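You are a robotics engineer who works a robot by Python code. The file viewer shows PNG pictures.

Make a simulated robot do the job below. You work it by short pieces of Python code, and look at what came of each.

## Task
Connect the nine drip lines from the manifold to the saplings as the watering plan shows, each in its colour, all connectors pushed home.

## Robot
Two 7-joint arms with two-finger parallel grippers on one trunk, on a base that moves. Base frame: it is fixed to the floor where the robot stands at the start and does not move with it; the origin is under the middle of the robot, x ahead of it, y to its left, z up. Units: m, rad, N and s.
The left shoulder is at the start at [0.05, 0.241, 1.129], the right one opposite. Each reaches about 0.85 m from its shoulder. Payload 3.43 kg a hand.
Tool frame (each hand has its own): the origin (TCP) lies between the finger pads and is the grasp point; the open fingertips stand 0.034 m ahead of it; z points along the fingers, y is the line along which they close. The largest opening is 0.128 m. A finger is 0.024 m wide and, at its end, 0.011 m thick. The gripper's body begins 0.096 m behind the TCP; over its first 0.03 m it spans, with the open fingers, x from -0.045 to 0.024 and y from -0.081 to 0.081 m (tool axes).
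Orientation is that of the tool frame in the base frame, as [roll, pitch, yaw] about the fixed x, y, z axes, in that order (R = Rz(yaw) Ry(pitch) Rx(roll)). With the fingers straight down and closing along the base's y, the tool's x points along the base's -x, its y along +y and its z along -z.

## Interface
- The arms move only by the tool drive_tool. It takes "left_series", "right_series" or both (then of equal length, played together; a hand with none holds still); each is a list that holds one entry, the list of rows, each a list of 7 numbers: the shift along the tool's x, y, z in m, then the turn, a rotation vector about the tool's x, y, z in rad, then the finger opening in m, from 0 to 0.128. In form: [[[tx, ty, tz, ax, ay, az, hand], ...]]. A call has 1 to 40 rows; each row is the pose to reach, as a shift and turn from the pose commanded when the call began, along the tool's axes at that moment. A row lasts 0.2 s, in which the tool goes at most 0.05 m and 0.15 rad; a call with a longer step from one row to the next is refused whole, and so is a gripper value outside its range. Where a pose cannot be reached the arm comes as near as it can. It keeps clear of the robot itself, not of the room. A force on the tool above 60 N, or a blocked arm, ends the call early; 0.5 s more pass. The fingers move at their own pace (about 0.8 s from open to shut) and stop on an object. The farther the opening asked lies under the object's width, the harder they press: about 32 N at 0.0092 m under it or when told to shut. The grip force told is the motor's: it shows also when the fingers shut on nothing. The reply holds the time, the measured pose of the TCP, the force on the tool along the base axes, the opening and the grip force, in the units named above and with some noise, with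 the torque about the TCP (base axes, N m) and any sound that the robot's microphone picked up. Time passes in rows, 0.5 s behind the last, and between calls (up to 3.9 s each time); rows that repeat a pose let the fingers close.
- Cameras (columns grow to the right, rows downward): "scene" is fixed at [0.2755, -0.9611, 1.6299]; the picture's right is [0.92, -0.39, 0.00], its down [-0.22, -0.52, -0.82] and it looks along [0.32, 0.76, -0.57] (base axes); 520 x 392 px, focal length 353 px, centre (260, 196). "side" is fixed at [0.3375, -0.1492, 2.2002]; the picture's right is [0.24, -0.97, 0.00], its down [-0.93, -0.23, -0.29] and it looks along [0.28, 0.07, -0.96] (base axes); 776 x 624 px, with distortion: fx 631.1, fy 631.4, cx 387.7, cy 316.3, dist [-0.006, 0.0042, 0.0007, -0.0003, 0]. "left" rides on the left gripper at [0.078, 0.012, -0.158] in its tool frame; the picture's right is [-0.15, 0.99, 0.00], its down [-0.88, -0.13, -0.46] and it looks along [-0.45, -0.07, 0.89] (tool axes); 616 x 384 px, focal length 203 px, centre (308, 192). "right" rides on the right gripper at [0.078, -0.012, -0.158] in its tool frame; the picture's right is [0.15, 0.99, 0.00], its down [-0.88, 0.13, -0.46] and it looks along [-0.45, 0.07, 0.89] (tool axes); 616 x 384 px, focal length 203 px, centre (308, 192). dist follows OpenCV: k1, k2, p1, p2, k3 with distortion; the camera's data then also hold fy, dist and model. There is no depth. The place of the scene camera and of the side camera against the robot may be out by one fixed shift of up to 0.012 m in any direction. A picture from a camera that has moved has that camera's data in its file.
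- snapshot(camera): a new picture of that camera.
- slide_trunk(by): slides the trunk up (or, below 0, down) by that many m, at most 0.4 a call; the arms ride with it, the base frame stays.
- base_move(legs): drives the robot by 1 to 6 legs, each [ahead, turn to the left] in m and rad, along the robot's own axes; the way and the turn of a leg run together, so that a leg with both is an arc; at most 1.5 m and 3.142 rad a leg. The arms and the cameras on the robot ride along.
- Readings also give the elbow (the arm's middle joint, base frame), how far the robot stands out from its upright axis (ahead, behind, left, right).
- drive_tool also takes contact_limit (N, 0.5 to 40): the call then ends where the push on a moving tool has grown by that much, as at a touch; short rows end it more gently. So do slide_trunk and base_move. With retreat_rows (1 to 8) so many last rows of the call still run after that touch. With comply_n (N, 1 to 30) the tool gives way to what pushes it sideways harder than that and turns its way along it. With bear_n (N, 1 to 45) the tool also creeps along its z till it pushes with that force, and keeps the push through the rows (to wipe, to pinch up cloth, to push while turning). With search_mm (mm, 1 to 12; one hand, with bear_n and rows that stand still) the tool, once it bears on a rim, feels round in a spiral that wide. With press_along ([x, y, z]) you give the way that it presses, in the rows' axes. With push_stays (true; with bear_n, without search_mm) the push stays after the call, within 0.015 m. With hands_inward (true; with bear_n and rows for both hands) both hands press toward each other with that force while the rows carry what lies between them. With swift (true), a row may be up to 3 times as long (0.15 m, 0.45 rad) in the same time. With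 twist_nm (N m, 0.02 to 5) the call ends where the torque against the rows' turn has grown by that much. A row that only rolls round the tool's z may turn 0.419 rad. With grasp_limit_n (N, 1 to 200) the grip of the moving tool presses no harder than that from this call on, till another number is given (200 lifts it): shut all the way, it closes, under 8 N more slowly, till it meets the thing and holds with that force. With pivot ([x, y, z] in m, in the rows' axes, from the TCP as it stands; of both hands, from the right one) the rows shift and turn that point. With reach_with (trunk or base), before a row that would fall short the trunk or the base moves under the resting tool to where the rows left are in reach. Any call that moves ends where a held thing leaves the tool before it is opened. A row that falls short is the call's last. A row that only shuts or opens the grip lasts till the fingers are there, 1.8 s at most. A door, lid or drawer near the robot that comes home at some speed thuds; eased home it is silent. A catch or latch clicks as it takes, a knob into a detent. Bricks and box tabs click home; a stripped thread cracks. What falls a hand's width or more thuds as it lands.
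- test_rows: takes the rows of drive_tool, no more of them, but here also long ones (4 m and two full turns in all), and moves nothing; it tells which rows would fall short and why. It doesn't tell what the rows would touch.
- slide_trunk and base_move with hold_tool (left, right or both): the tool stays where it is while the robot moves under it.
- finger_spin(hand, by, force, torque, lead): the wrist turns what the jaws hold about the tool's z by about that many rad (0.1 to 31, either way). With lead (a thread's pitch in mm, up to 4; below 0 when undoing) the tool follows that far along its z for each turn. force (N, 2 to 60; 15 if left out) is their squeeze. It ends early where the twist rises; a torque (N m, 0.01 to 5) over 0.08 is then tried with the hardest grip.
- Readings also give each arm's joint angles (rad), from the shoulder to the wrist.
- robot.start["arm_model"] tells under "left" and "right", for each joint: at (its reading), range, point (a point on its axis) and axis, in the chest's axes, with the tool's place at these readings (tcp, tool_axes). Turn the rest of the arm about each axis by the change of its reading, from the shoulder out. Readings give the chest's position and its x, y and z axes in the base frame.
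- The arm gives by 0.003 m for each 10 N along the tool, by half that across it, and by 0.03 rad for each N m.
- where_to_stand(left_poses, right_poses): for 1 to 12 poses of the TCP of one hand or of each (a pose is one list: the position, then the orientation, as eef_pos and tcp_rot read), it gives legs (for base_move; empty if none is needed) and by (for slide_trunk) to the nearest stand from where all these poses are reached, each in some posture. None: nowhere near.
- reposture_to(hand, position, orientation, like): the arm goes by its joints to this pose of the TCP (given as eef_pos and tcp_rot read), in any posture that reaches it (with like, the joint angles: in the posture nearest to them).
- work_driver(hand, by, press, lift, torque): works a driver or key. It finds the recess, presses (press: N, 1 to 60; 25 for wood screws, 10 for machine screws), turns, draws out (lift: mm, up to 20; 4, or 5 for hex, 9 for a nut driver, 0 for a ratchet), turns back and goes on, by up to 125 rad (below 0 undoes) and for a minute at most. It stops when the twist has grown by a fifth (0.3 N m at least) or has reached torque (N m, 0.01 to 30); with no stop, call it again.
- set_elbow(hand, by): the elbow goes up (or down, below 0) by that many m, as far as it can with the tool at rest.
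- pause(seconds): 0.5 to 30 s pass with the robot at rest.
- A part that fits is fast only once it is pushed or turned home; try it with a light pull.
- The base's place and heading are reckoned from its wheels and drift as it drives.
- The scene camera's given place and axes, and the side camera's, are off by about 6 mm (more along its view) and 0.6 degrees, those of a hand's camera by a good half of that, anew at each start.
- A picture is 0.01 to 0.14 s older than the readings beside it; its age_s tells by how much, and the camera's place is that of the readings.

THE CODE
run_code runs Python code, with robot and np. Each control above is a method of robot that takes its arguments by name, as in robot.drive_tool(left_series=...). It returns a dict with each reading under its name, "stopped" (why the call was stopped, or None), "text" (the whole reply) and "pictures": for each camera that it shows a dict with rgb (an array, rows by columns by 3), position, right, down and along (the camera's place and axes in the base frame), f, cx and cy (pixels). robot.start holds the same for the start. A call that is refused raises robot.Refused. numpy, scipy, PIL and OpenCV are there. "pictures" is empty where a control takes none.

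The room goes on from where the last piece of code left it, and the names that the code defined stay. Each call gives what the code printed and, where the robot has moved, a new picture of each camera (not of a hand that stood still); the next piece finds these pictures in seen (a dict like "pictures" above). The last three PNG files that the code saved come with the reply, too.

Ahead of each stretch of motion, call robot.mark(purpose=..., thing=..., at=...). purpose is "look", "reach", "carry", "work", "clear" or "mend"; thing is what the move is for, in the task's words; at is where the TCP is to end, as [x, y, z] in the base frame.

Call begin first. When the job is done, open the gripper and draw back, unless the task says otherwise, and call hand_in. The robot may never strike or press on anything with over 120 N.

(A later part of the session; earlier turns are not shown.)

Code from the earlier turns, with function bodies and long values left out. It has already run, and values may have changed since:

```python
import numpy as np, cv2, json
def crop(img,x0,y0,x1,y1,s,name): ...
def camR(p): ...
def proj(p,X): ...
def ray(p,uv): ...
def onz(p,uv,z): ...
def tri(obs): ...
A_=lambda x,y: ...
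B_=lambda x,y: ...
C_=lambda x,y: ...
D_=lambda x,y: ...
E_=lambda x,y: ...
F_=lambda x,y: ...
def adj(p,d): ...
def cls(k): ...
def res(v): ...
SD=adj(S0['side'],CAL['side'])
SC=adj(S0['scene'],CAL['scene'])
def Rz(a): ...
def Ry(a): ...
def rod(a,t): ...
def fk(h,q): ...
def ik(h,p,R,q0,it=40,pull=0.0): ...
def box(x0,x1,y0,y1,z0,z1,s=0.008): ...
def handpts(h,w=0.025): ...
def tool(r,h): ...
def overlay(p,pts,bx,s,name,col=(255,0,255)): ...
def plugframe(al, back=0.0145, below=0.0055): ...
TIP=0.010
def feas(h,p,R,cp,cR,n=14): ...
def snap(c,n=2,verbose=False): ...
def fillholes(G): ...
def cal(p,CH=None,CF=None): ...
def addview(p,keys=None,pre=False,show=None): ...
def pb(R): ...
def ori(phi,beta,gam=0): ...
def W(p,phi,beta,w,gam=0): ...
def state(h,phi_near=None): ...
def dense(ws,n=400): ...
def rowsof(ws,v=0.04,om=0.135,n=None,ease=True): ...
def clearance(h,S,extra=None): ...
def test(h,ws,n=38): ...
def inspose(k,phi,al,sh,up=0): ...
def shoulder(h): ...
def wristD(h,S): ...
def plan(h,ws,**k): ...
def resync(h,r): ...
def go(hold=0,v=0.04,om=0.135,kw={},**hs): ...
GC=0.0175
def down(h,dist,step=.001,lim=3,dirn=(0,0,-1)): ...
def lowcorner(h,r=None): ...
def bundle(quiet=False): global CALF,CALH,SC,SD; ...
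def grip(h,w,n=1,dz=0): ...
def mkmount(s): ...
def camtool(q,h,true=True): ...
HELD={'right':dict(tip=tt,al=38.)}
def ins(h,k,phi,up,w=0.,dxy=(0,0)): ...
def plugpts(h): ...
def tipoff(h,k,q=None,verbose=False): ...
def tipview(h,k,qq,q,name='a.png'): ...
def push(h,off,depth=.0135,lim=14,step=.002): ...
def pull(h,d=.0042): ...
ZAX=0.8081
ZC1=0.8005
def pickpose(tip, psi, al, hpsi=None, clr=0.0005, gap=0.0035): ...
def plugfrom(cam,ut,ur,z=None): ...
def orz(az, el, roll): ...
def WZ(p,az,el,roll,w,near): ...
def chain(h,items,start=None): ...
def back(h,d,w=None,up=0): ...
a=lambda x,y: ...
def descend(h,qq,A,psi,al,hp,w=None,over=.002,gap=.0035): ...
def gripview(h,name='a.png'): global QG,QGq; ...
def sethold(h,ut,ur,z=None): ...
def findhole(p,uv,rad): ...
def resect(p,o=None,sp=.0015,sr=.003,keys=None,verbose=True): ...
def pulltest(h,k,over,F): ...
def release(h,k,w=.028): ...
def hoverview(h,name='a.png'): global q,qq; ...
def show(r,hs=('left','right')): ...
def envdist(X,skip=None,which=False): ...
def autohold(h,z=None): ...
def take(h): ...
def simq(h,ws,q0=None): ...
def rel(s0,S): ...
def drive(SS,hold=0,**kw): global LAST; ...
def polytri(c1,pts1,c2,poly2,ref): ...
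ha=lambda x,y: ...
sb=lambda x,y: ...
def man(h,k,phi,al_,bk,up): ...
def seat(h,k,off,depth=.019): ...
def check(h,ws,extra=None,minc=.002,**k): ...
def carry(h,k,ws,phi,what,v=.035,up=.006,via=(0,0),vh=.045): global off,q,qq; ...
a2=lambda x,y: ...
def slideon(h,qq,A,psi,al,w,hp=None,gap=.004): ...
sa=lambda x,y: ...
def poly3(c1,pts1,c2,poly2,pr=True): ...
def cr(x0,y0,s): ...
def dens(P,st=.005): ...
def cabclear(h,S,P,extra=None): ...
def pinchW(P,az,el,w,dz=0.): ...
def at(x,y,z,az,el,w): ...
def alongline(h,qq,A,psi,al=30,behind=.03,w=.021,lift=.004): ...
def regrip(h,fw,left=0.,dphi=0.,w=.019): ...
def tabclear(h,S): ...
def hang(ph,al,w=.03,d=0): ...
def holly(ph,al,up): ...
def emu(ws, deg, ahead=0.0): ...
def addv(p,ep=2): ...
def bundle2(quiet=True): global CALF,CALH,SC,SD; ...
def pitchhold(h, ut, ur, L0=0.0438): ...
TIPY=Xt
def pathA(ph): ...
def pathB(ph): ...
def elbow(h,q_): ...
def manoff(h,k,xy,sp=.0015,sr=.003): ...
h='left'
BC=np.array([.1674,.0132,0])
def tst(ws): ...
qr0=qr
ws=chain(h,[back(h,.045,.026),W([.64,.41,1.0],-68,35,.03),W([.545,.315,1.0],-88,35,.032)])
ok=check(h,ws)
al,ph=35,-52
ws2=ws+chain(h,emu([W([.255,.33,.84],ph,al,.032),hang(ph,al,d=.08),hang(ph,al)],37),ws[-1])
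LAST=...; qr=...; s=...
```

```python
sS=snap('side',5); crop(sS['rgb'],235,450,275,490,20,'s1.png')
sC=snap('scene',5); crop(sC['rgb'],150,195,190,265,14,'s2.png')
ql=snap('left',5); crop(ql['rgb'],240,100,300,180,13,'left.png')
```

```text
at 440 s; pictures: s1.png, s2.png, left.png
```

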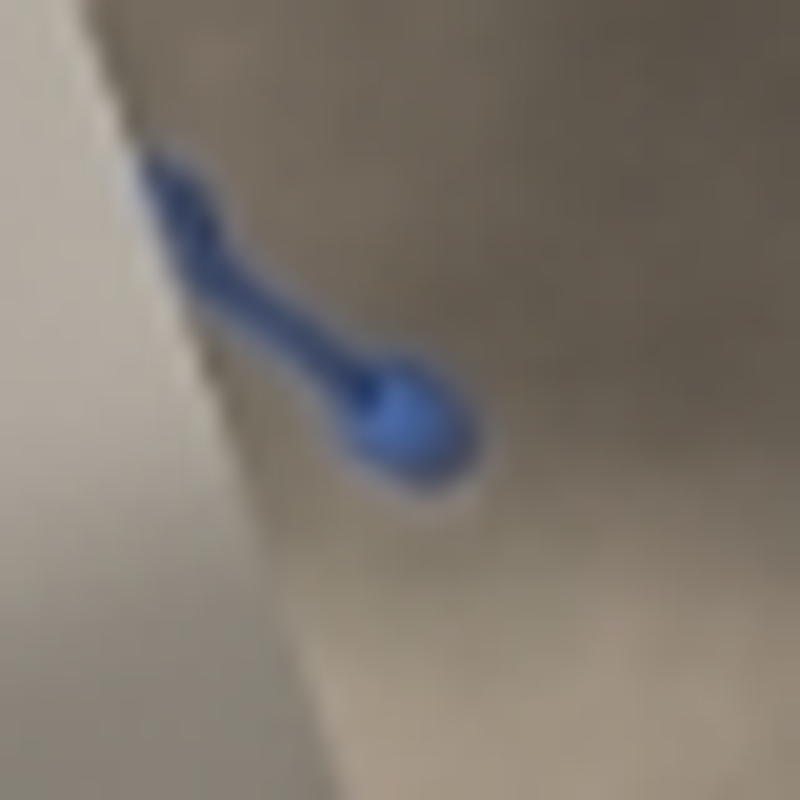

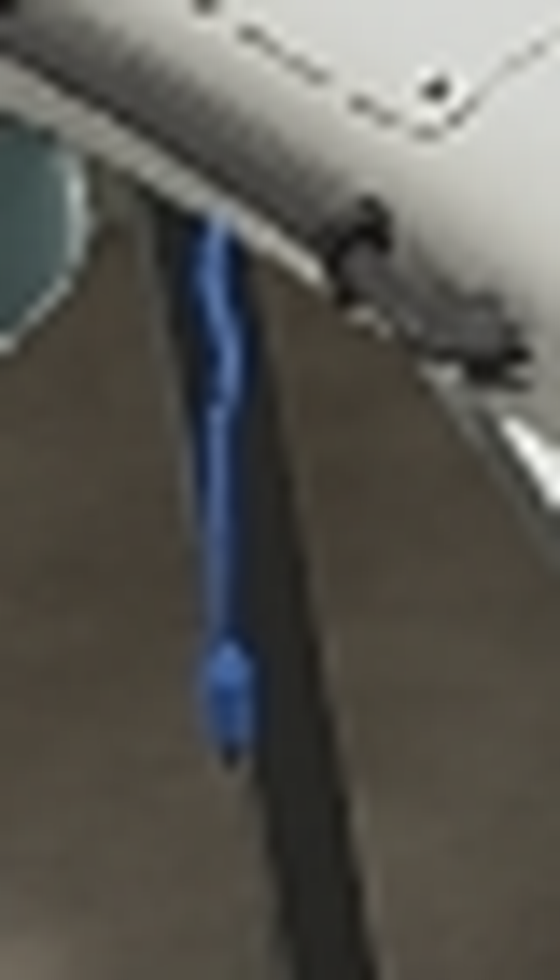

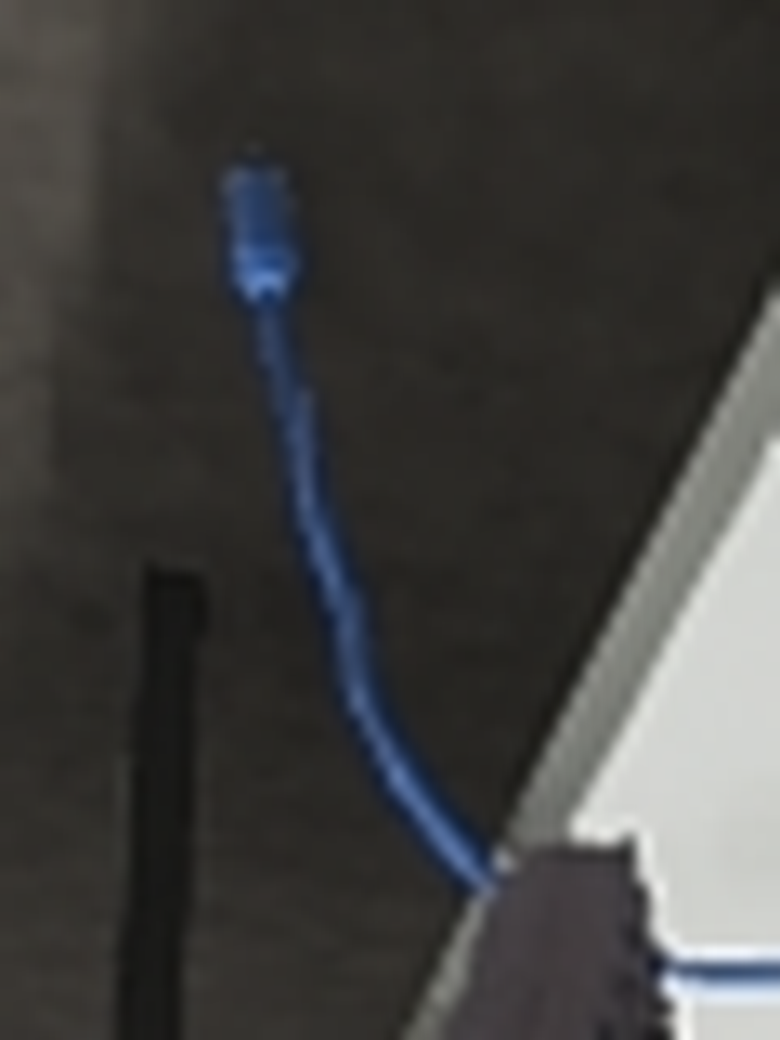

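```python
cS=cr(235,450,20); cC=cr(150,195,14); cL=cr(240,100,13); cR=cr(350,70,10)
for nm,o in dict(mid=[(412,427),(229,700),(258,225),(326,250)],rear=[(375,395),(228,640),(266,300),(323,310)],tip=[(450,460),(232,768),(250,145),(335,188)]).items():
    X,e=tri([(SD,cS(*o[0])),(SC,cC(*o[1])),(ql,cL(*o[2])),(qr0,cR(*o[3]))]); X2,e2=tri([(SD,cS(*o[0])),(ql,cL(*o[2]))]); print(nm,X,e,X2,e2)
    if nm=='tip': TIPY=X
    if nm=='rear': REARY=X
print((TIPY-REARY)/np.linalg.norm(TIPY-REARY),np.linalg.norm(TIPY-REARY))
for al,ph in((35,-52),(32,-58),(35,-60),(30,-55)):
  for mid in([.29,.40,.88],[.26,.39,.85],[.28,.42,.82]):
    ws=chain(h,[W(mid,ph,al,.032),hang(ph,al,d=.14),hang(ph,al,d=.06),hang(ph,al)])
    Q=simq(h,ws); print(al,ph,mid,'tab',tabclear(h,plan(h,ws)),'D',[float(v) for v in wristD(h,plan(h,ws))],np.round(Q[-1],2),tst(ws)[:110])
```

```text
mid [0.3438 0.1971 0.6022] [array([ 0. , -0.3]), array([0.2, 0.9]), array([1.2, 0.4]), array([1.1, 0.7])] [0.3417 0.1967 0.6015] [array([-0. ,  0.6]), array([0.5, 0.1])]
rear [0.3457 0.1979 0.6261] [array([-0.2, -0.2]), array([-0.1,  0.6]), array([1.1, 0.6]), array([0.7, 0.3])] [0.3441 0.1972 0.6245] [array([-0. ,  0.6]), array([0.5, 0.1])]
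tip [0.3413 0.1963 0.576 ] [array([ 0.2, -0.3]), array([0.3, 0.9]), array([1.2, 0.3]), array([1.1, 0.9])] [0.3391 0.1962 0.5762] [array([-0. ,  0.6]), array([0.5, 0.1])]
[-0.0885 -0.0325 -0.9955] 0.05038231806524037
35 -52 [0.29, 0.4, 0.88] tab 0.017 D [0.287, 0.412] [-0.22  0.84 -0.9   1.79 -2.42  0.43  2.57  0.  ] every row is in reach
35 -52 [0.26, 0.39, 0.85] tab 0.017 D [0.292, 0.412] [-0.22  0.84 -0.89  1.79 -2.41  0.43  2.56  0.  ] every row is in reach
35 -52 [0.28, 0.42, 0.82] tab 0.017 D [0.308, 0.412] [-0.2   0.85 -0.93  1.79 -2.43  0.42  2.6   0.  ] every row is in reach
32 -58 [0.29, 0.4, 0.88] tab 0.006 D [0.285, 0.411] [ 0.14  0.93 -1.33  1.8  -2.53  0.4   2.84  0.  ] every row is in reach
32 -58 [0.26, 0.39, 0.85] tab 0.006 D [0.288, 0.411] [ 0.15  0.93 -1.33  1.8  -2.53  0.4   2.85  0.  ] every row is in reach
32 -58 [0.28, 0.42, 0.82] tab 0.006 D [0.304, 0.411] [ 0.14  0.93 -1.32  1.8  -2.53  0.4   2.84  0.  ] every row is in reach
35 -60 [0.29, 0.4, 0.88] tab 0.007 D [0.301, 0.419] [ 0.26  0.95 -1.48  1.76 -2.44  0.28  2.8   0.  ] every row is in reach
35 -60 [0.26, 0.39, 0.85] tab 0.007 D [0.304, 0.419] [ 0.27  0.95 -1.49  1.76 -2.46  0.27  2.81  0.  ] every row is in reach
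35 -60 [0.28, 0.42, 0.82] tab 0.007 D [0.322, 0.419] [ 0.27  0.95 -1.49  1.76 -2.46  0.27  2.81  0.  ] every row is in reach
30 -55 [0.29, 0.4, 0.88] tab 0.008 D [0.271, 0.404] [-0.07  0.87 -1.05  1.83 -2.55  0.53  2.76  0.  ] every row is in reach
30 -55 [0.26, 0.39, 0.85] tab 0.008 D [0.275, 0.404] [-0.12  0.85 -0.99  1.83 -2.53  0.55  2.7   0.  ] every row is in reach
30 -55 [0.28, 0.42, 0.82] tab 0.008 D [0.29, 0.404] [-0.07  0.87 -1.05  1.83 -2.55  0.53  2.76  0.  ] every row is in reach
at 440 s; pictures: scene, side
```

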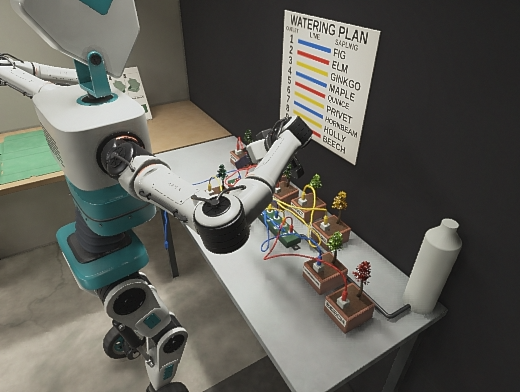

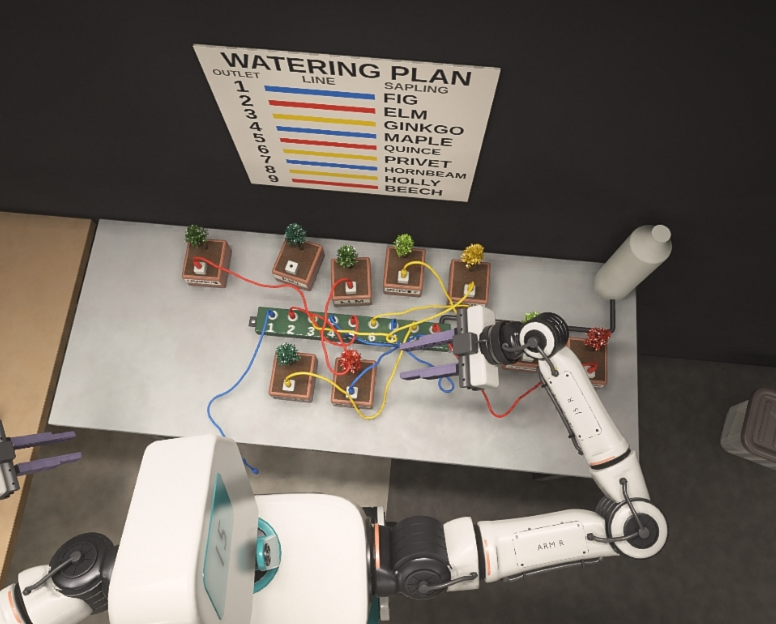

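```python
TIPY=np.array([.3402,.1963,.576])
for al,ph in((35,-46),(35,-48),(35,-50)):
    ws=chain(h,[W([.27,.39,.86],ph,al,.034),hang(ph,al,w=.034,d=.14),hang(ph,al,w=.034,d=.05),hang(ph,al,w=.034,d=-.008)])
    t_=tst(ws); print(al,ph,'tab',tabclear(h,plan(h,ws)),t_[:120])
    if t_.startswith('every'): break
ws=ws[:-1]
if t_.startswith('every'):
    r=go(left=ws); print(r['left_elbow'])
    sS=snap('side',5); crop(sS['rgb'],215,435,295,515,12,'s1.png')
    sC=snap('scene',5); crop(sC['rgb'],130,185,200,265,13,'s2.png')
    ql=snap('left',5); crop(ql['rgb'],250,125,400,245,9,'a.png')
```

```text
35 -46 tab 0.026 every row is in reach
t 444.5 left [0.305  0.2341 0.6635] [-45.9  35.    0.1] F [-0.8, -0.9, -0.1] w 0.0337 q [-0.09, 1.07, -1.17, 1.97, 0.16, -0.34, 0.22]
[0.0614, 0.5074, 1.044]
at 445 s; pictures: scene, left, side, s1.png, s2.png, a.png
```

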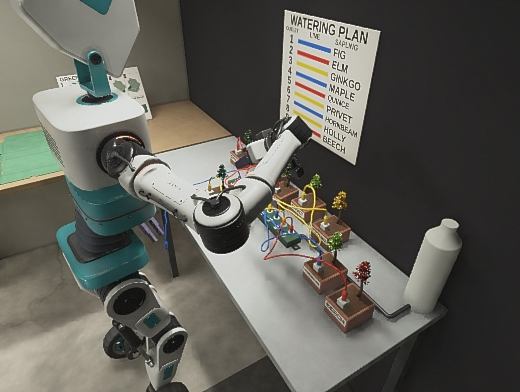

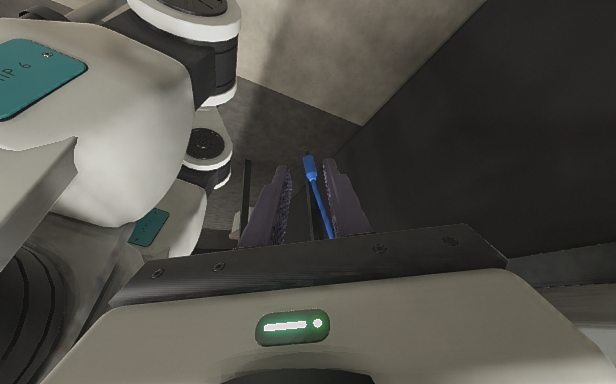

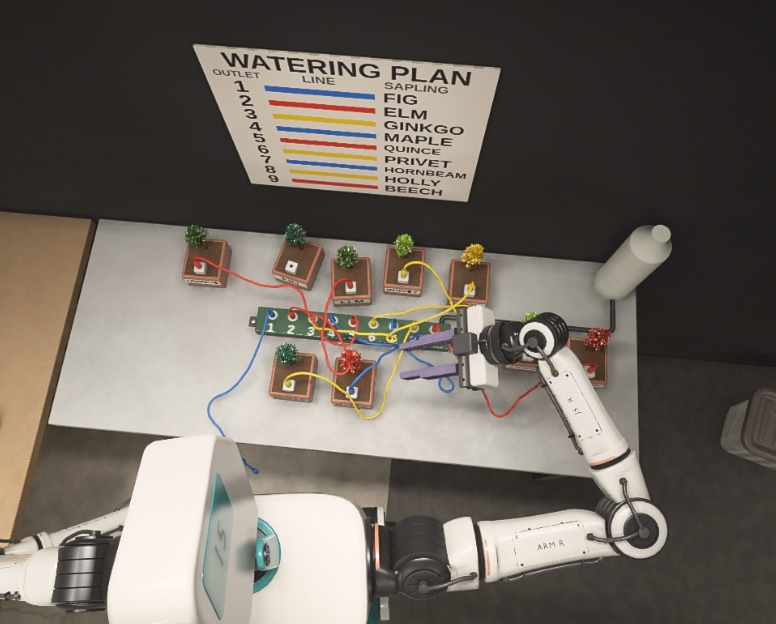

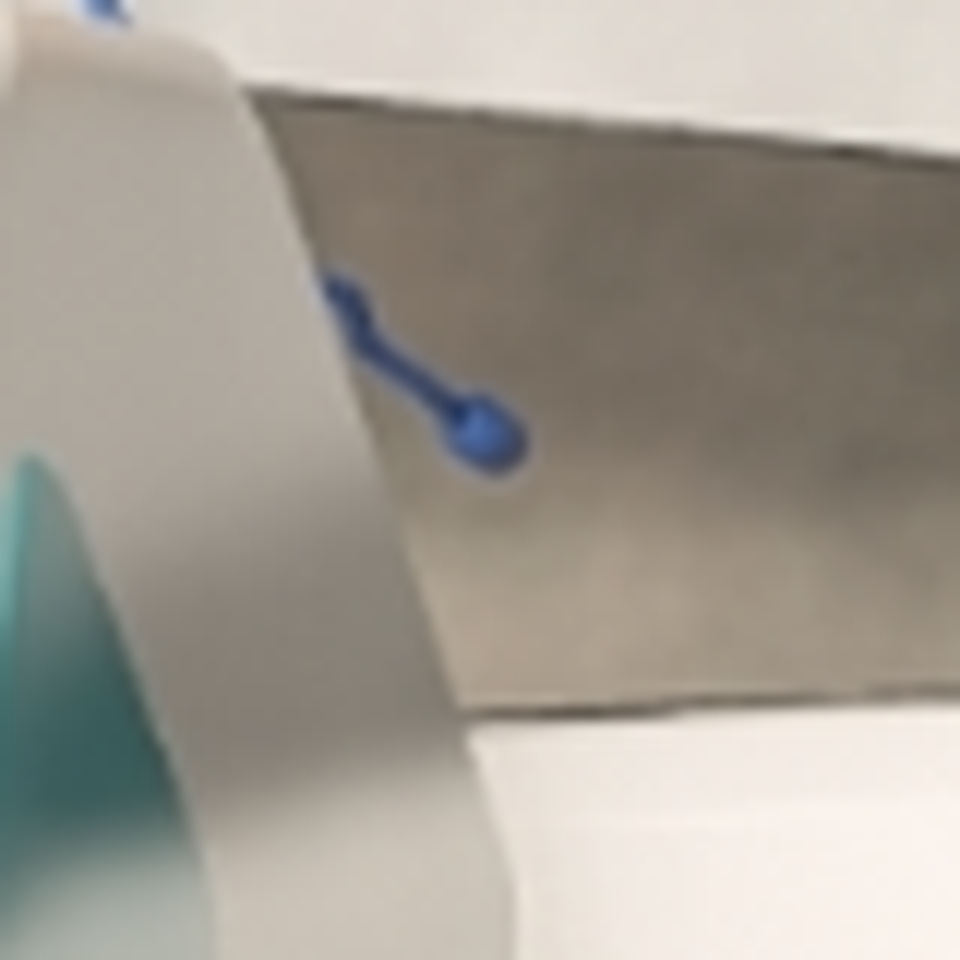

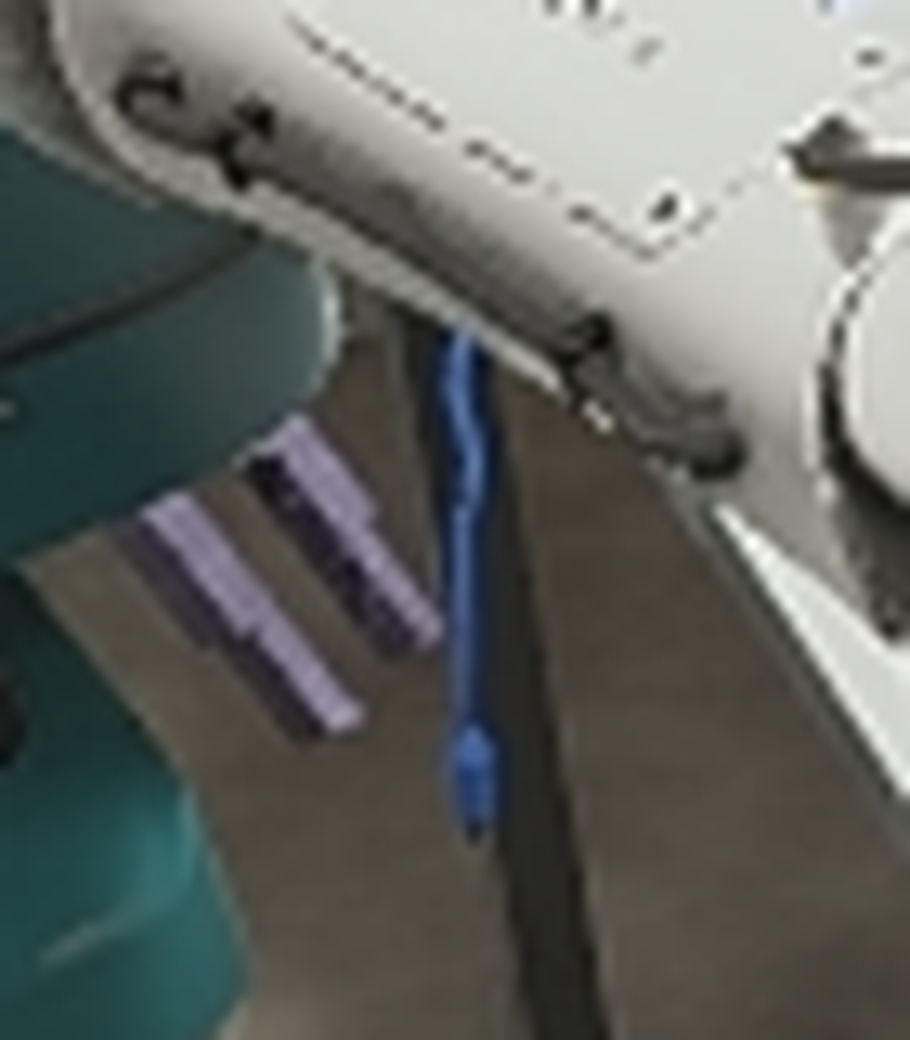

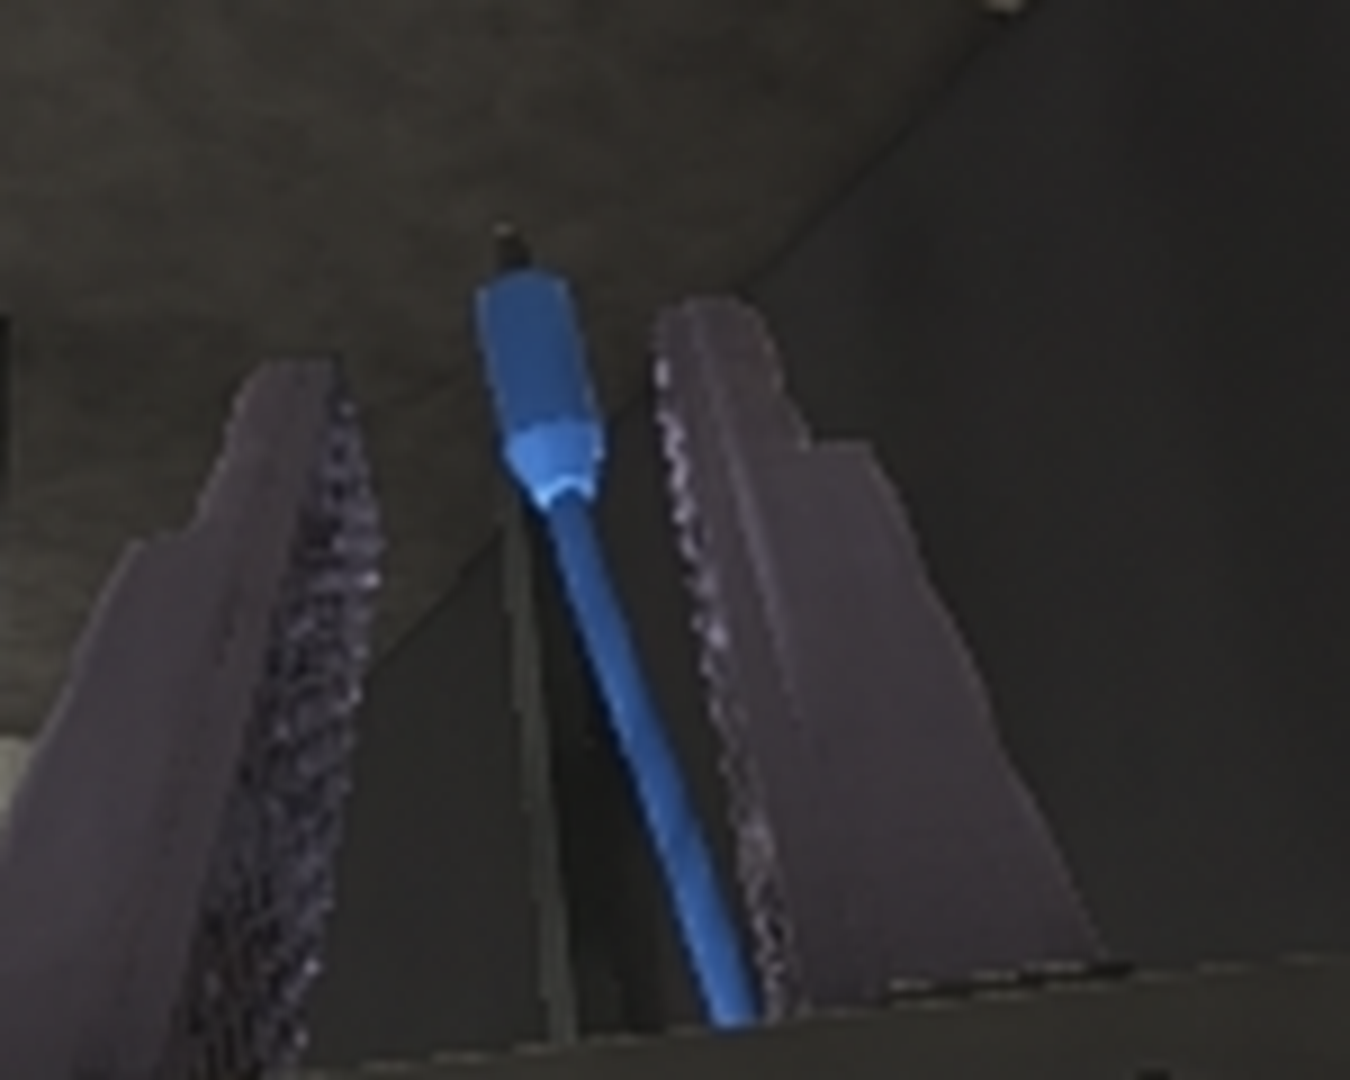

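```python
cS=cr(215,435,12); cC=cr(130,185,13)
pt,Rt=camtool(ql,h); print(pt,pb(Rt),state(h))
res={}
for nm,o in dict(tip=[(510,456),(476,843),(506,226)],rear=[(465,417),(471,727),(566,496)]).items():
    X,e=tri([(SD,cS(*o[0])),(SC,cC(*o[1])),(ql,a(*o[2]))]); X2,e2=tri([(SD,cS(*o[0])),(ql,a(*o[2]))]); X3,e3=tri([(SC,cC(*o[1])),(ql,a(*o[2]))])
    print(nm,X,e,'| side+hand',X2,e2,'| scene+hand',X3,e3); res[nm]=(X,X2,X3)
for i in range(3):
    d=res['tip'][i]-res['rear'][i]; print('len',np.linalg.norm(d).round(4),'dir',d/np.linalg.norm(d),'tool tip',Rt.T@(res['tip'][i]-pt),'al',np.degrees(np.arctan2(*(Rt.T@d)[[0,2]])).round(1),'yaw',np.degrees(np.arcsin((Rt.T@d)[1]/np.linalg.norm(d))).round(1))
w=.0337
F=np.array([[sx*.012,sy*(w/2+t),.034] for sx in(-1,1) for sy in(-1,1) for t in(0,.011)])@Rt.T+pt
overlay(dict(SC,rgb=sC['rgb']),F,(140,220,180,260),24,'s2.png',(255,255,0))
print(TIP,GC)
```

```text
[0.3042 0.2329 0.6629] (np.float64(-46.02294306542668), np.float64(34.8163870444583), np.float64(-0.058558153494491796)) [  0.3052   0.2326   0.6657 314.      35.       0.       0.034 ]
tip [0.3404 0.1965 0.5797] [array([-0.3, -0.1]), array([-0.1,  0.3]), array([0.6, 0.6])] | side+hand [0.3402 0.196  0.5784] [array([0. , 0.1]), array([0.2, 0. ])] | scene+hand [0.3402 0.1972 0.5798] [array([-0.2,  0.2]), array([0.8, 0.4])]
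rear [0.3452 0.1984 0.6253] [array([-0.4,  0. ]), array([-0.2,  0.5]), array([1.3, 1.2])] | side+hand [0.345  0.1975 0.6233] [array([0.1, 0.2]), array([0.5, 0. ])] | scene+hand [0.3448 0.1995 0.6255] [array([-0.3,  0.4]), array([1.5, 0.8])]
len 0.0459 dir [-0.1049 -0.0414 -0.9936] tool tip [0.0054 0.0009 0.0976] al 37.3 yaw -5.9
len 0.0452 dir [-0.1059 -0.0337 -0.9938] tool tip [0.0059 0.0005 0.0989] al 37.7 yaw -5.7
len 0.0459 dir [-0.0989 -0.0503 -0.9938] tool tip [0.0058 0.0013 0.0972] al 36.7 yaw -6.0
0.01 0.0175
at 445 s; pictures: s2.png
```

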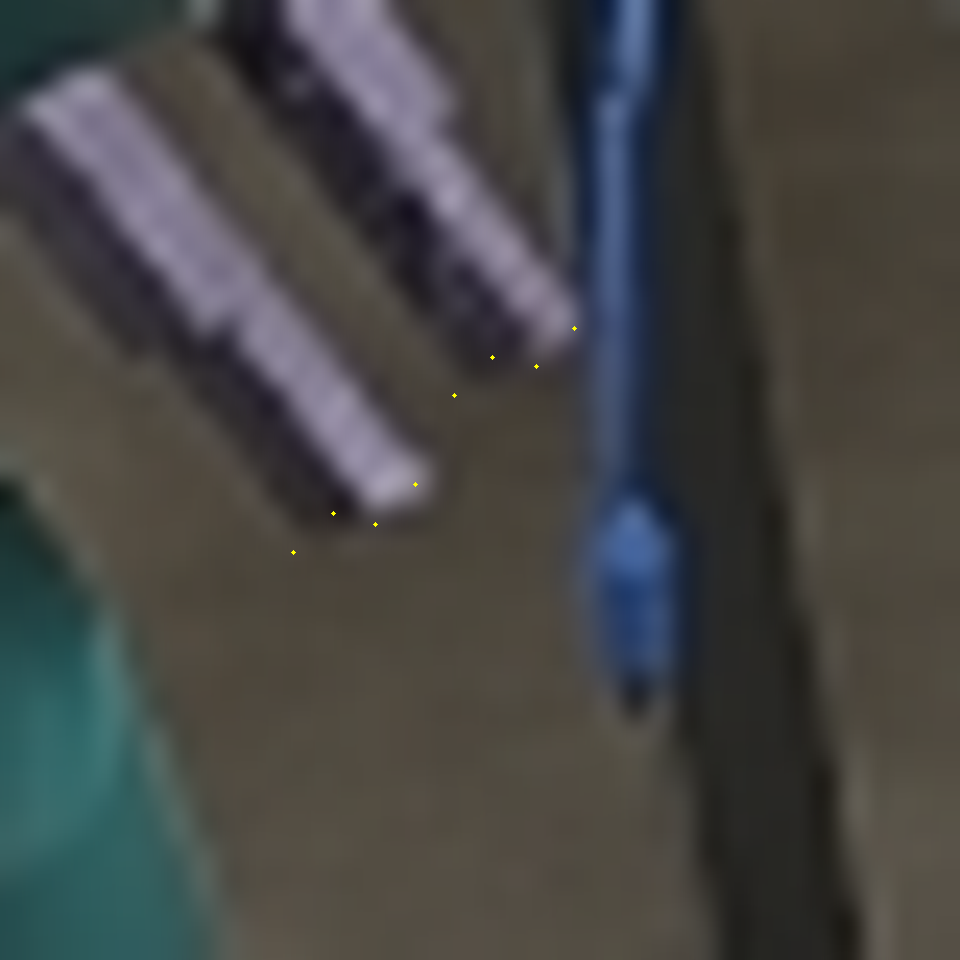

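```python
alp=37.3
sh,dd=plugframe(alp,0.024*np.sin(np.radians(alp))+.0045,.009); want=sh+dd*TIP; print(want)
now=np.array([.0057,.003,.0978]); s0=state(h); t=s0.copy(); t[:3]+=Rt@(now-want); t[6]=.027
ws=[t]
print(tst(ws),tabclear(h,ws))
r=go(left=ws,v=.015)
sS=snap('side',5); crop(sS['rgb'],215,435,295,515,12,'s1.png')
sC=snap('scene',5); crop(sC['rgb'],140,220,180,260,24,'s2.png')
ql=snap('left',5); pt,Rt=camtool(ql,h); overlay(ql,np.array([pt+Rt@want,pt+Rt@(want-dd*.0438)]),(250,125,400,245),9,'a.png',(255,255,0))
```

```text
[0.0128 0.     0.0516]
every row is in reach 0.022
t 446.1 left [0.3294 0.2117 0.6323] [-45.8  35.1  -0.1] F [0.2, 0.4, 0.4] w 0.028 q [-0.0, 0.93, -1.23, 1.84, 0.21, -0.35, 0.17]
at 446 s; pictures: scene, left, side, s1.png, s2.png, a.png
```

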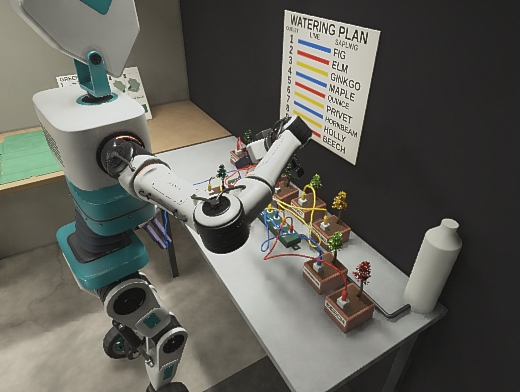

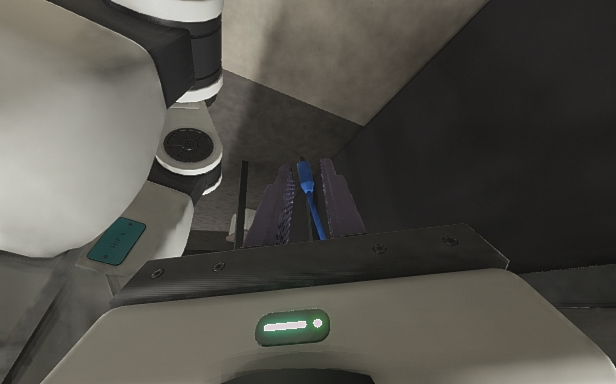

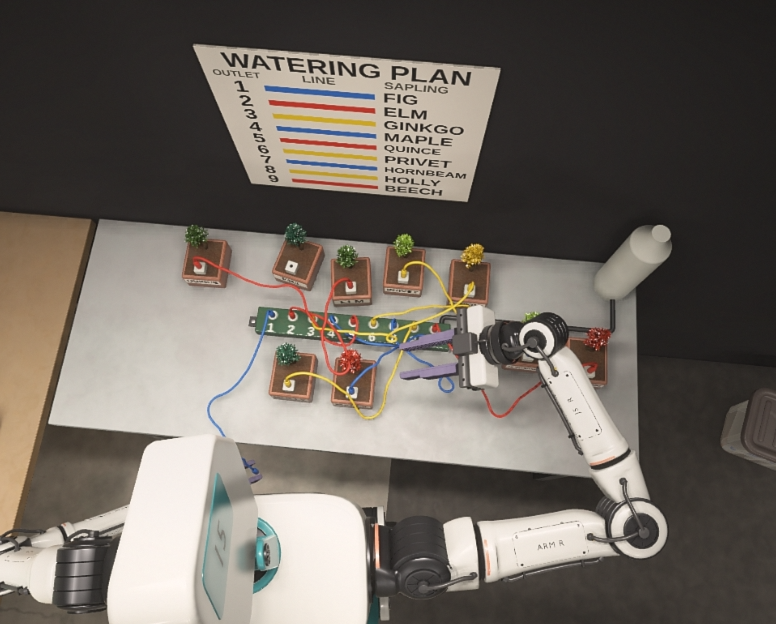

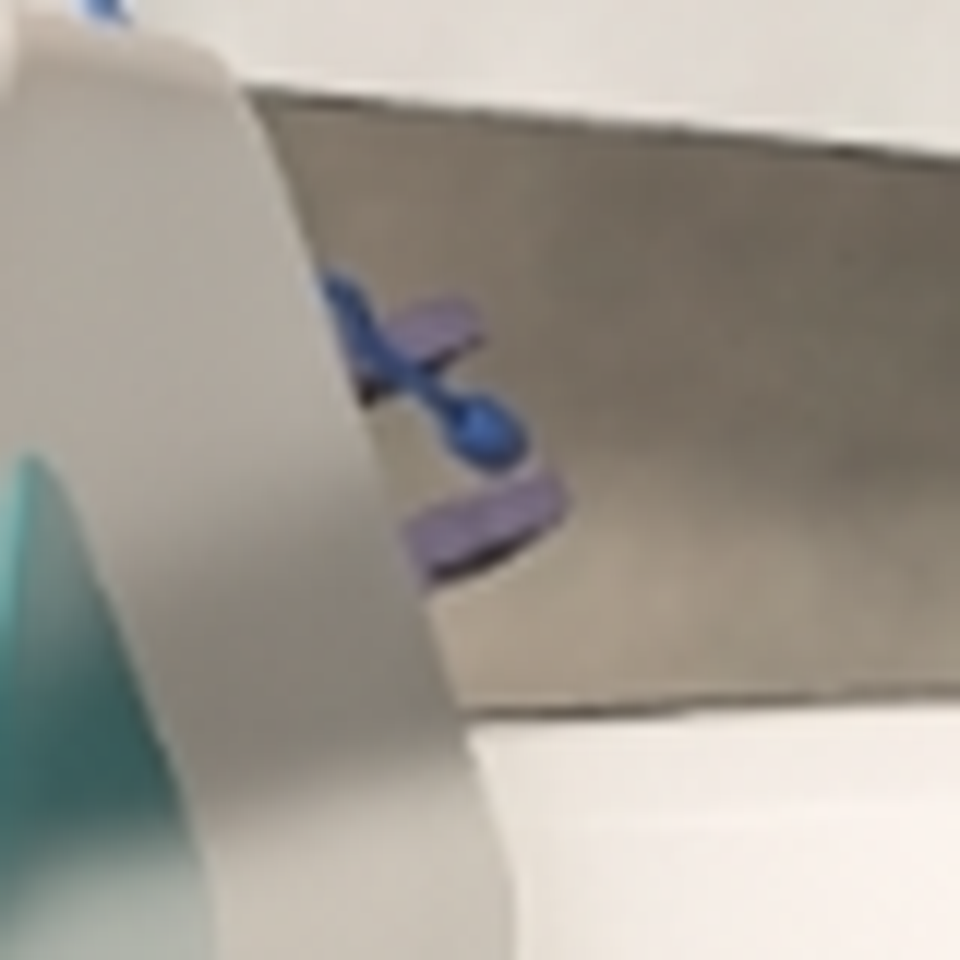

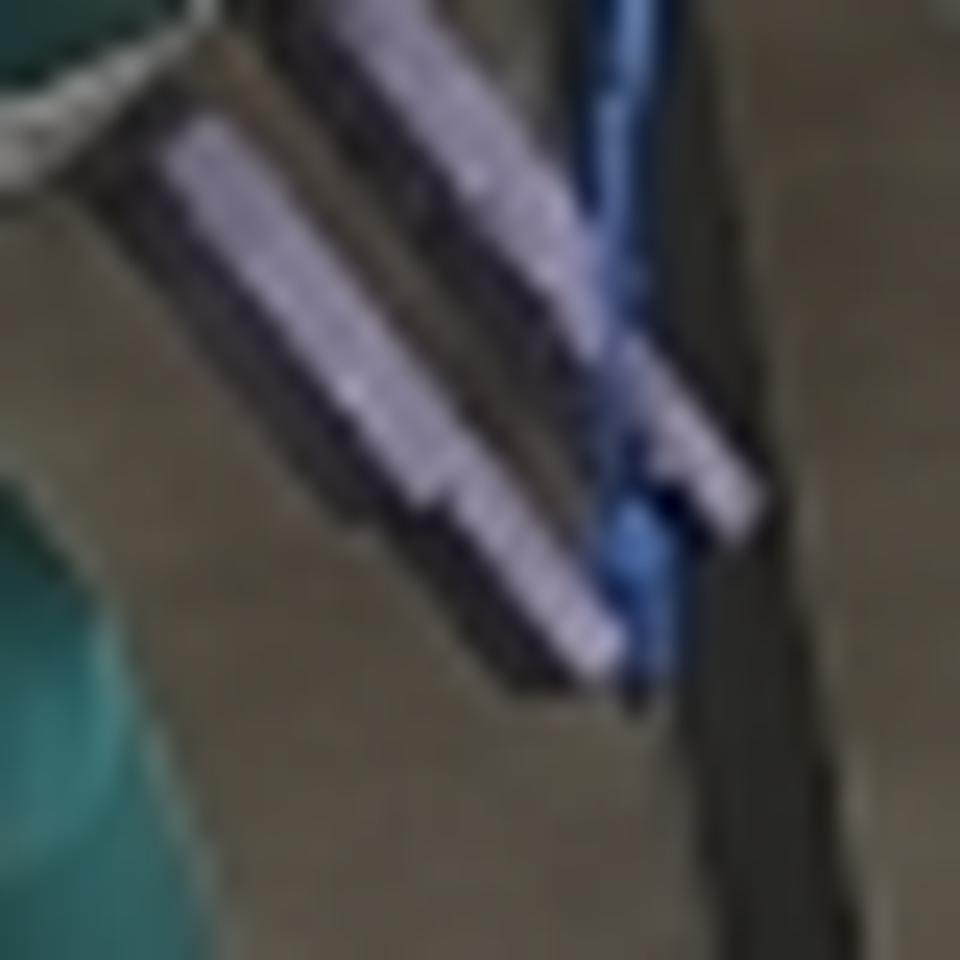

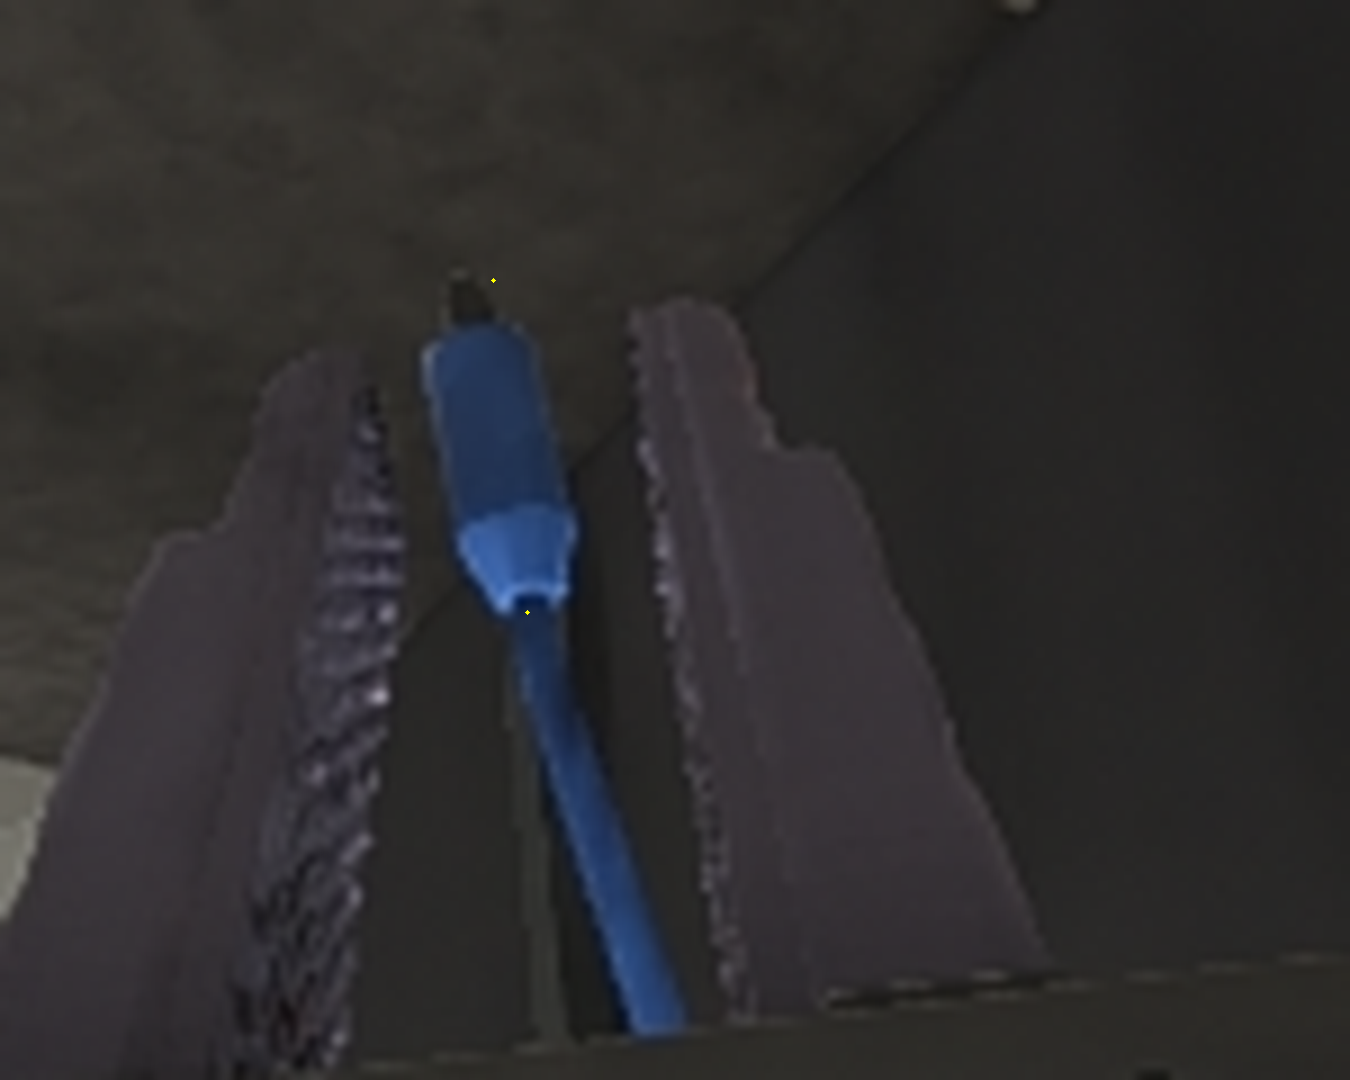

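```python
r=grip(h,0.)
sS=snap('side',5); crop(sS['rgb'],235,450,275,490,20,'s1.png')
sC=snap('scene',5); crop(sC['rgb'],140,220,180,260,24,'s2.png')
ql=snap('left',5); pt,Rt=camtool(ql,h); im=dict(ql); im['rgb']=(255*(ql['rgb']/255.)**.6).astype(np.uint8); overlay(im,np.array([pt+Rt@want,pt+Rt@(want-dd*.0438)]),(270,140,350,215),13,'a.png',(255,255,0))
```

```text
t 446.8 left [0.3293 0.2117 0.6322] [-45.8  35.1  -0.1] F [-0.17, -0.17, -0.3] w 0.0116 q [-0.0, 0.93, -1.23, 1.84, 0.21, -0.35, 0.17]
at 447 s; pictures: scene, left, side, s1.png, s2.png, a.png
```

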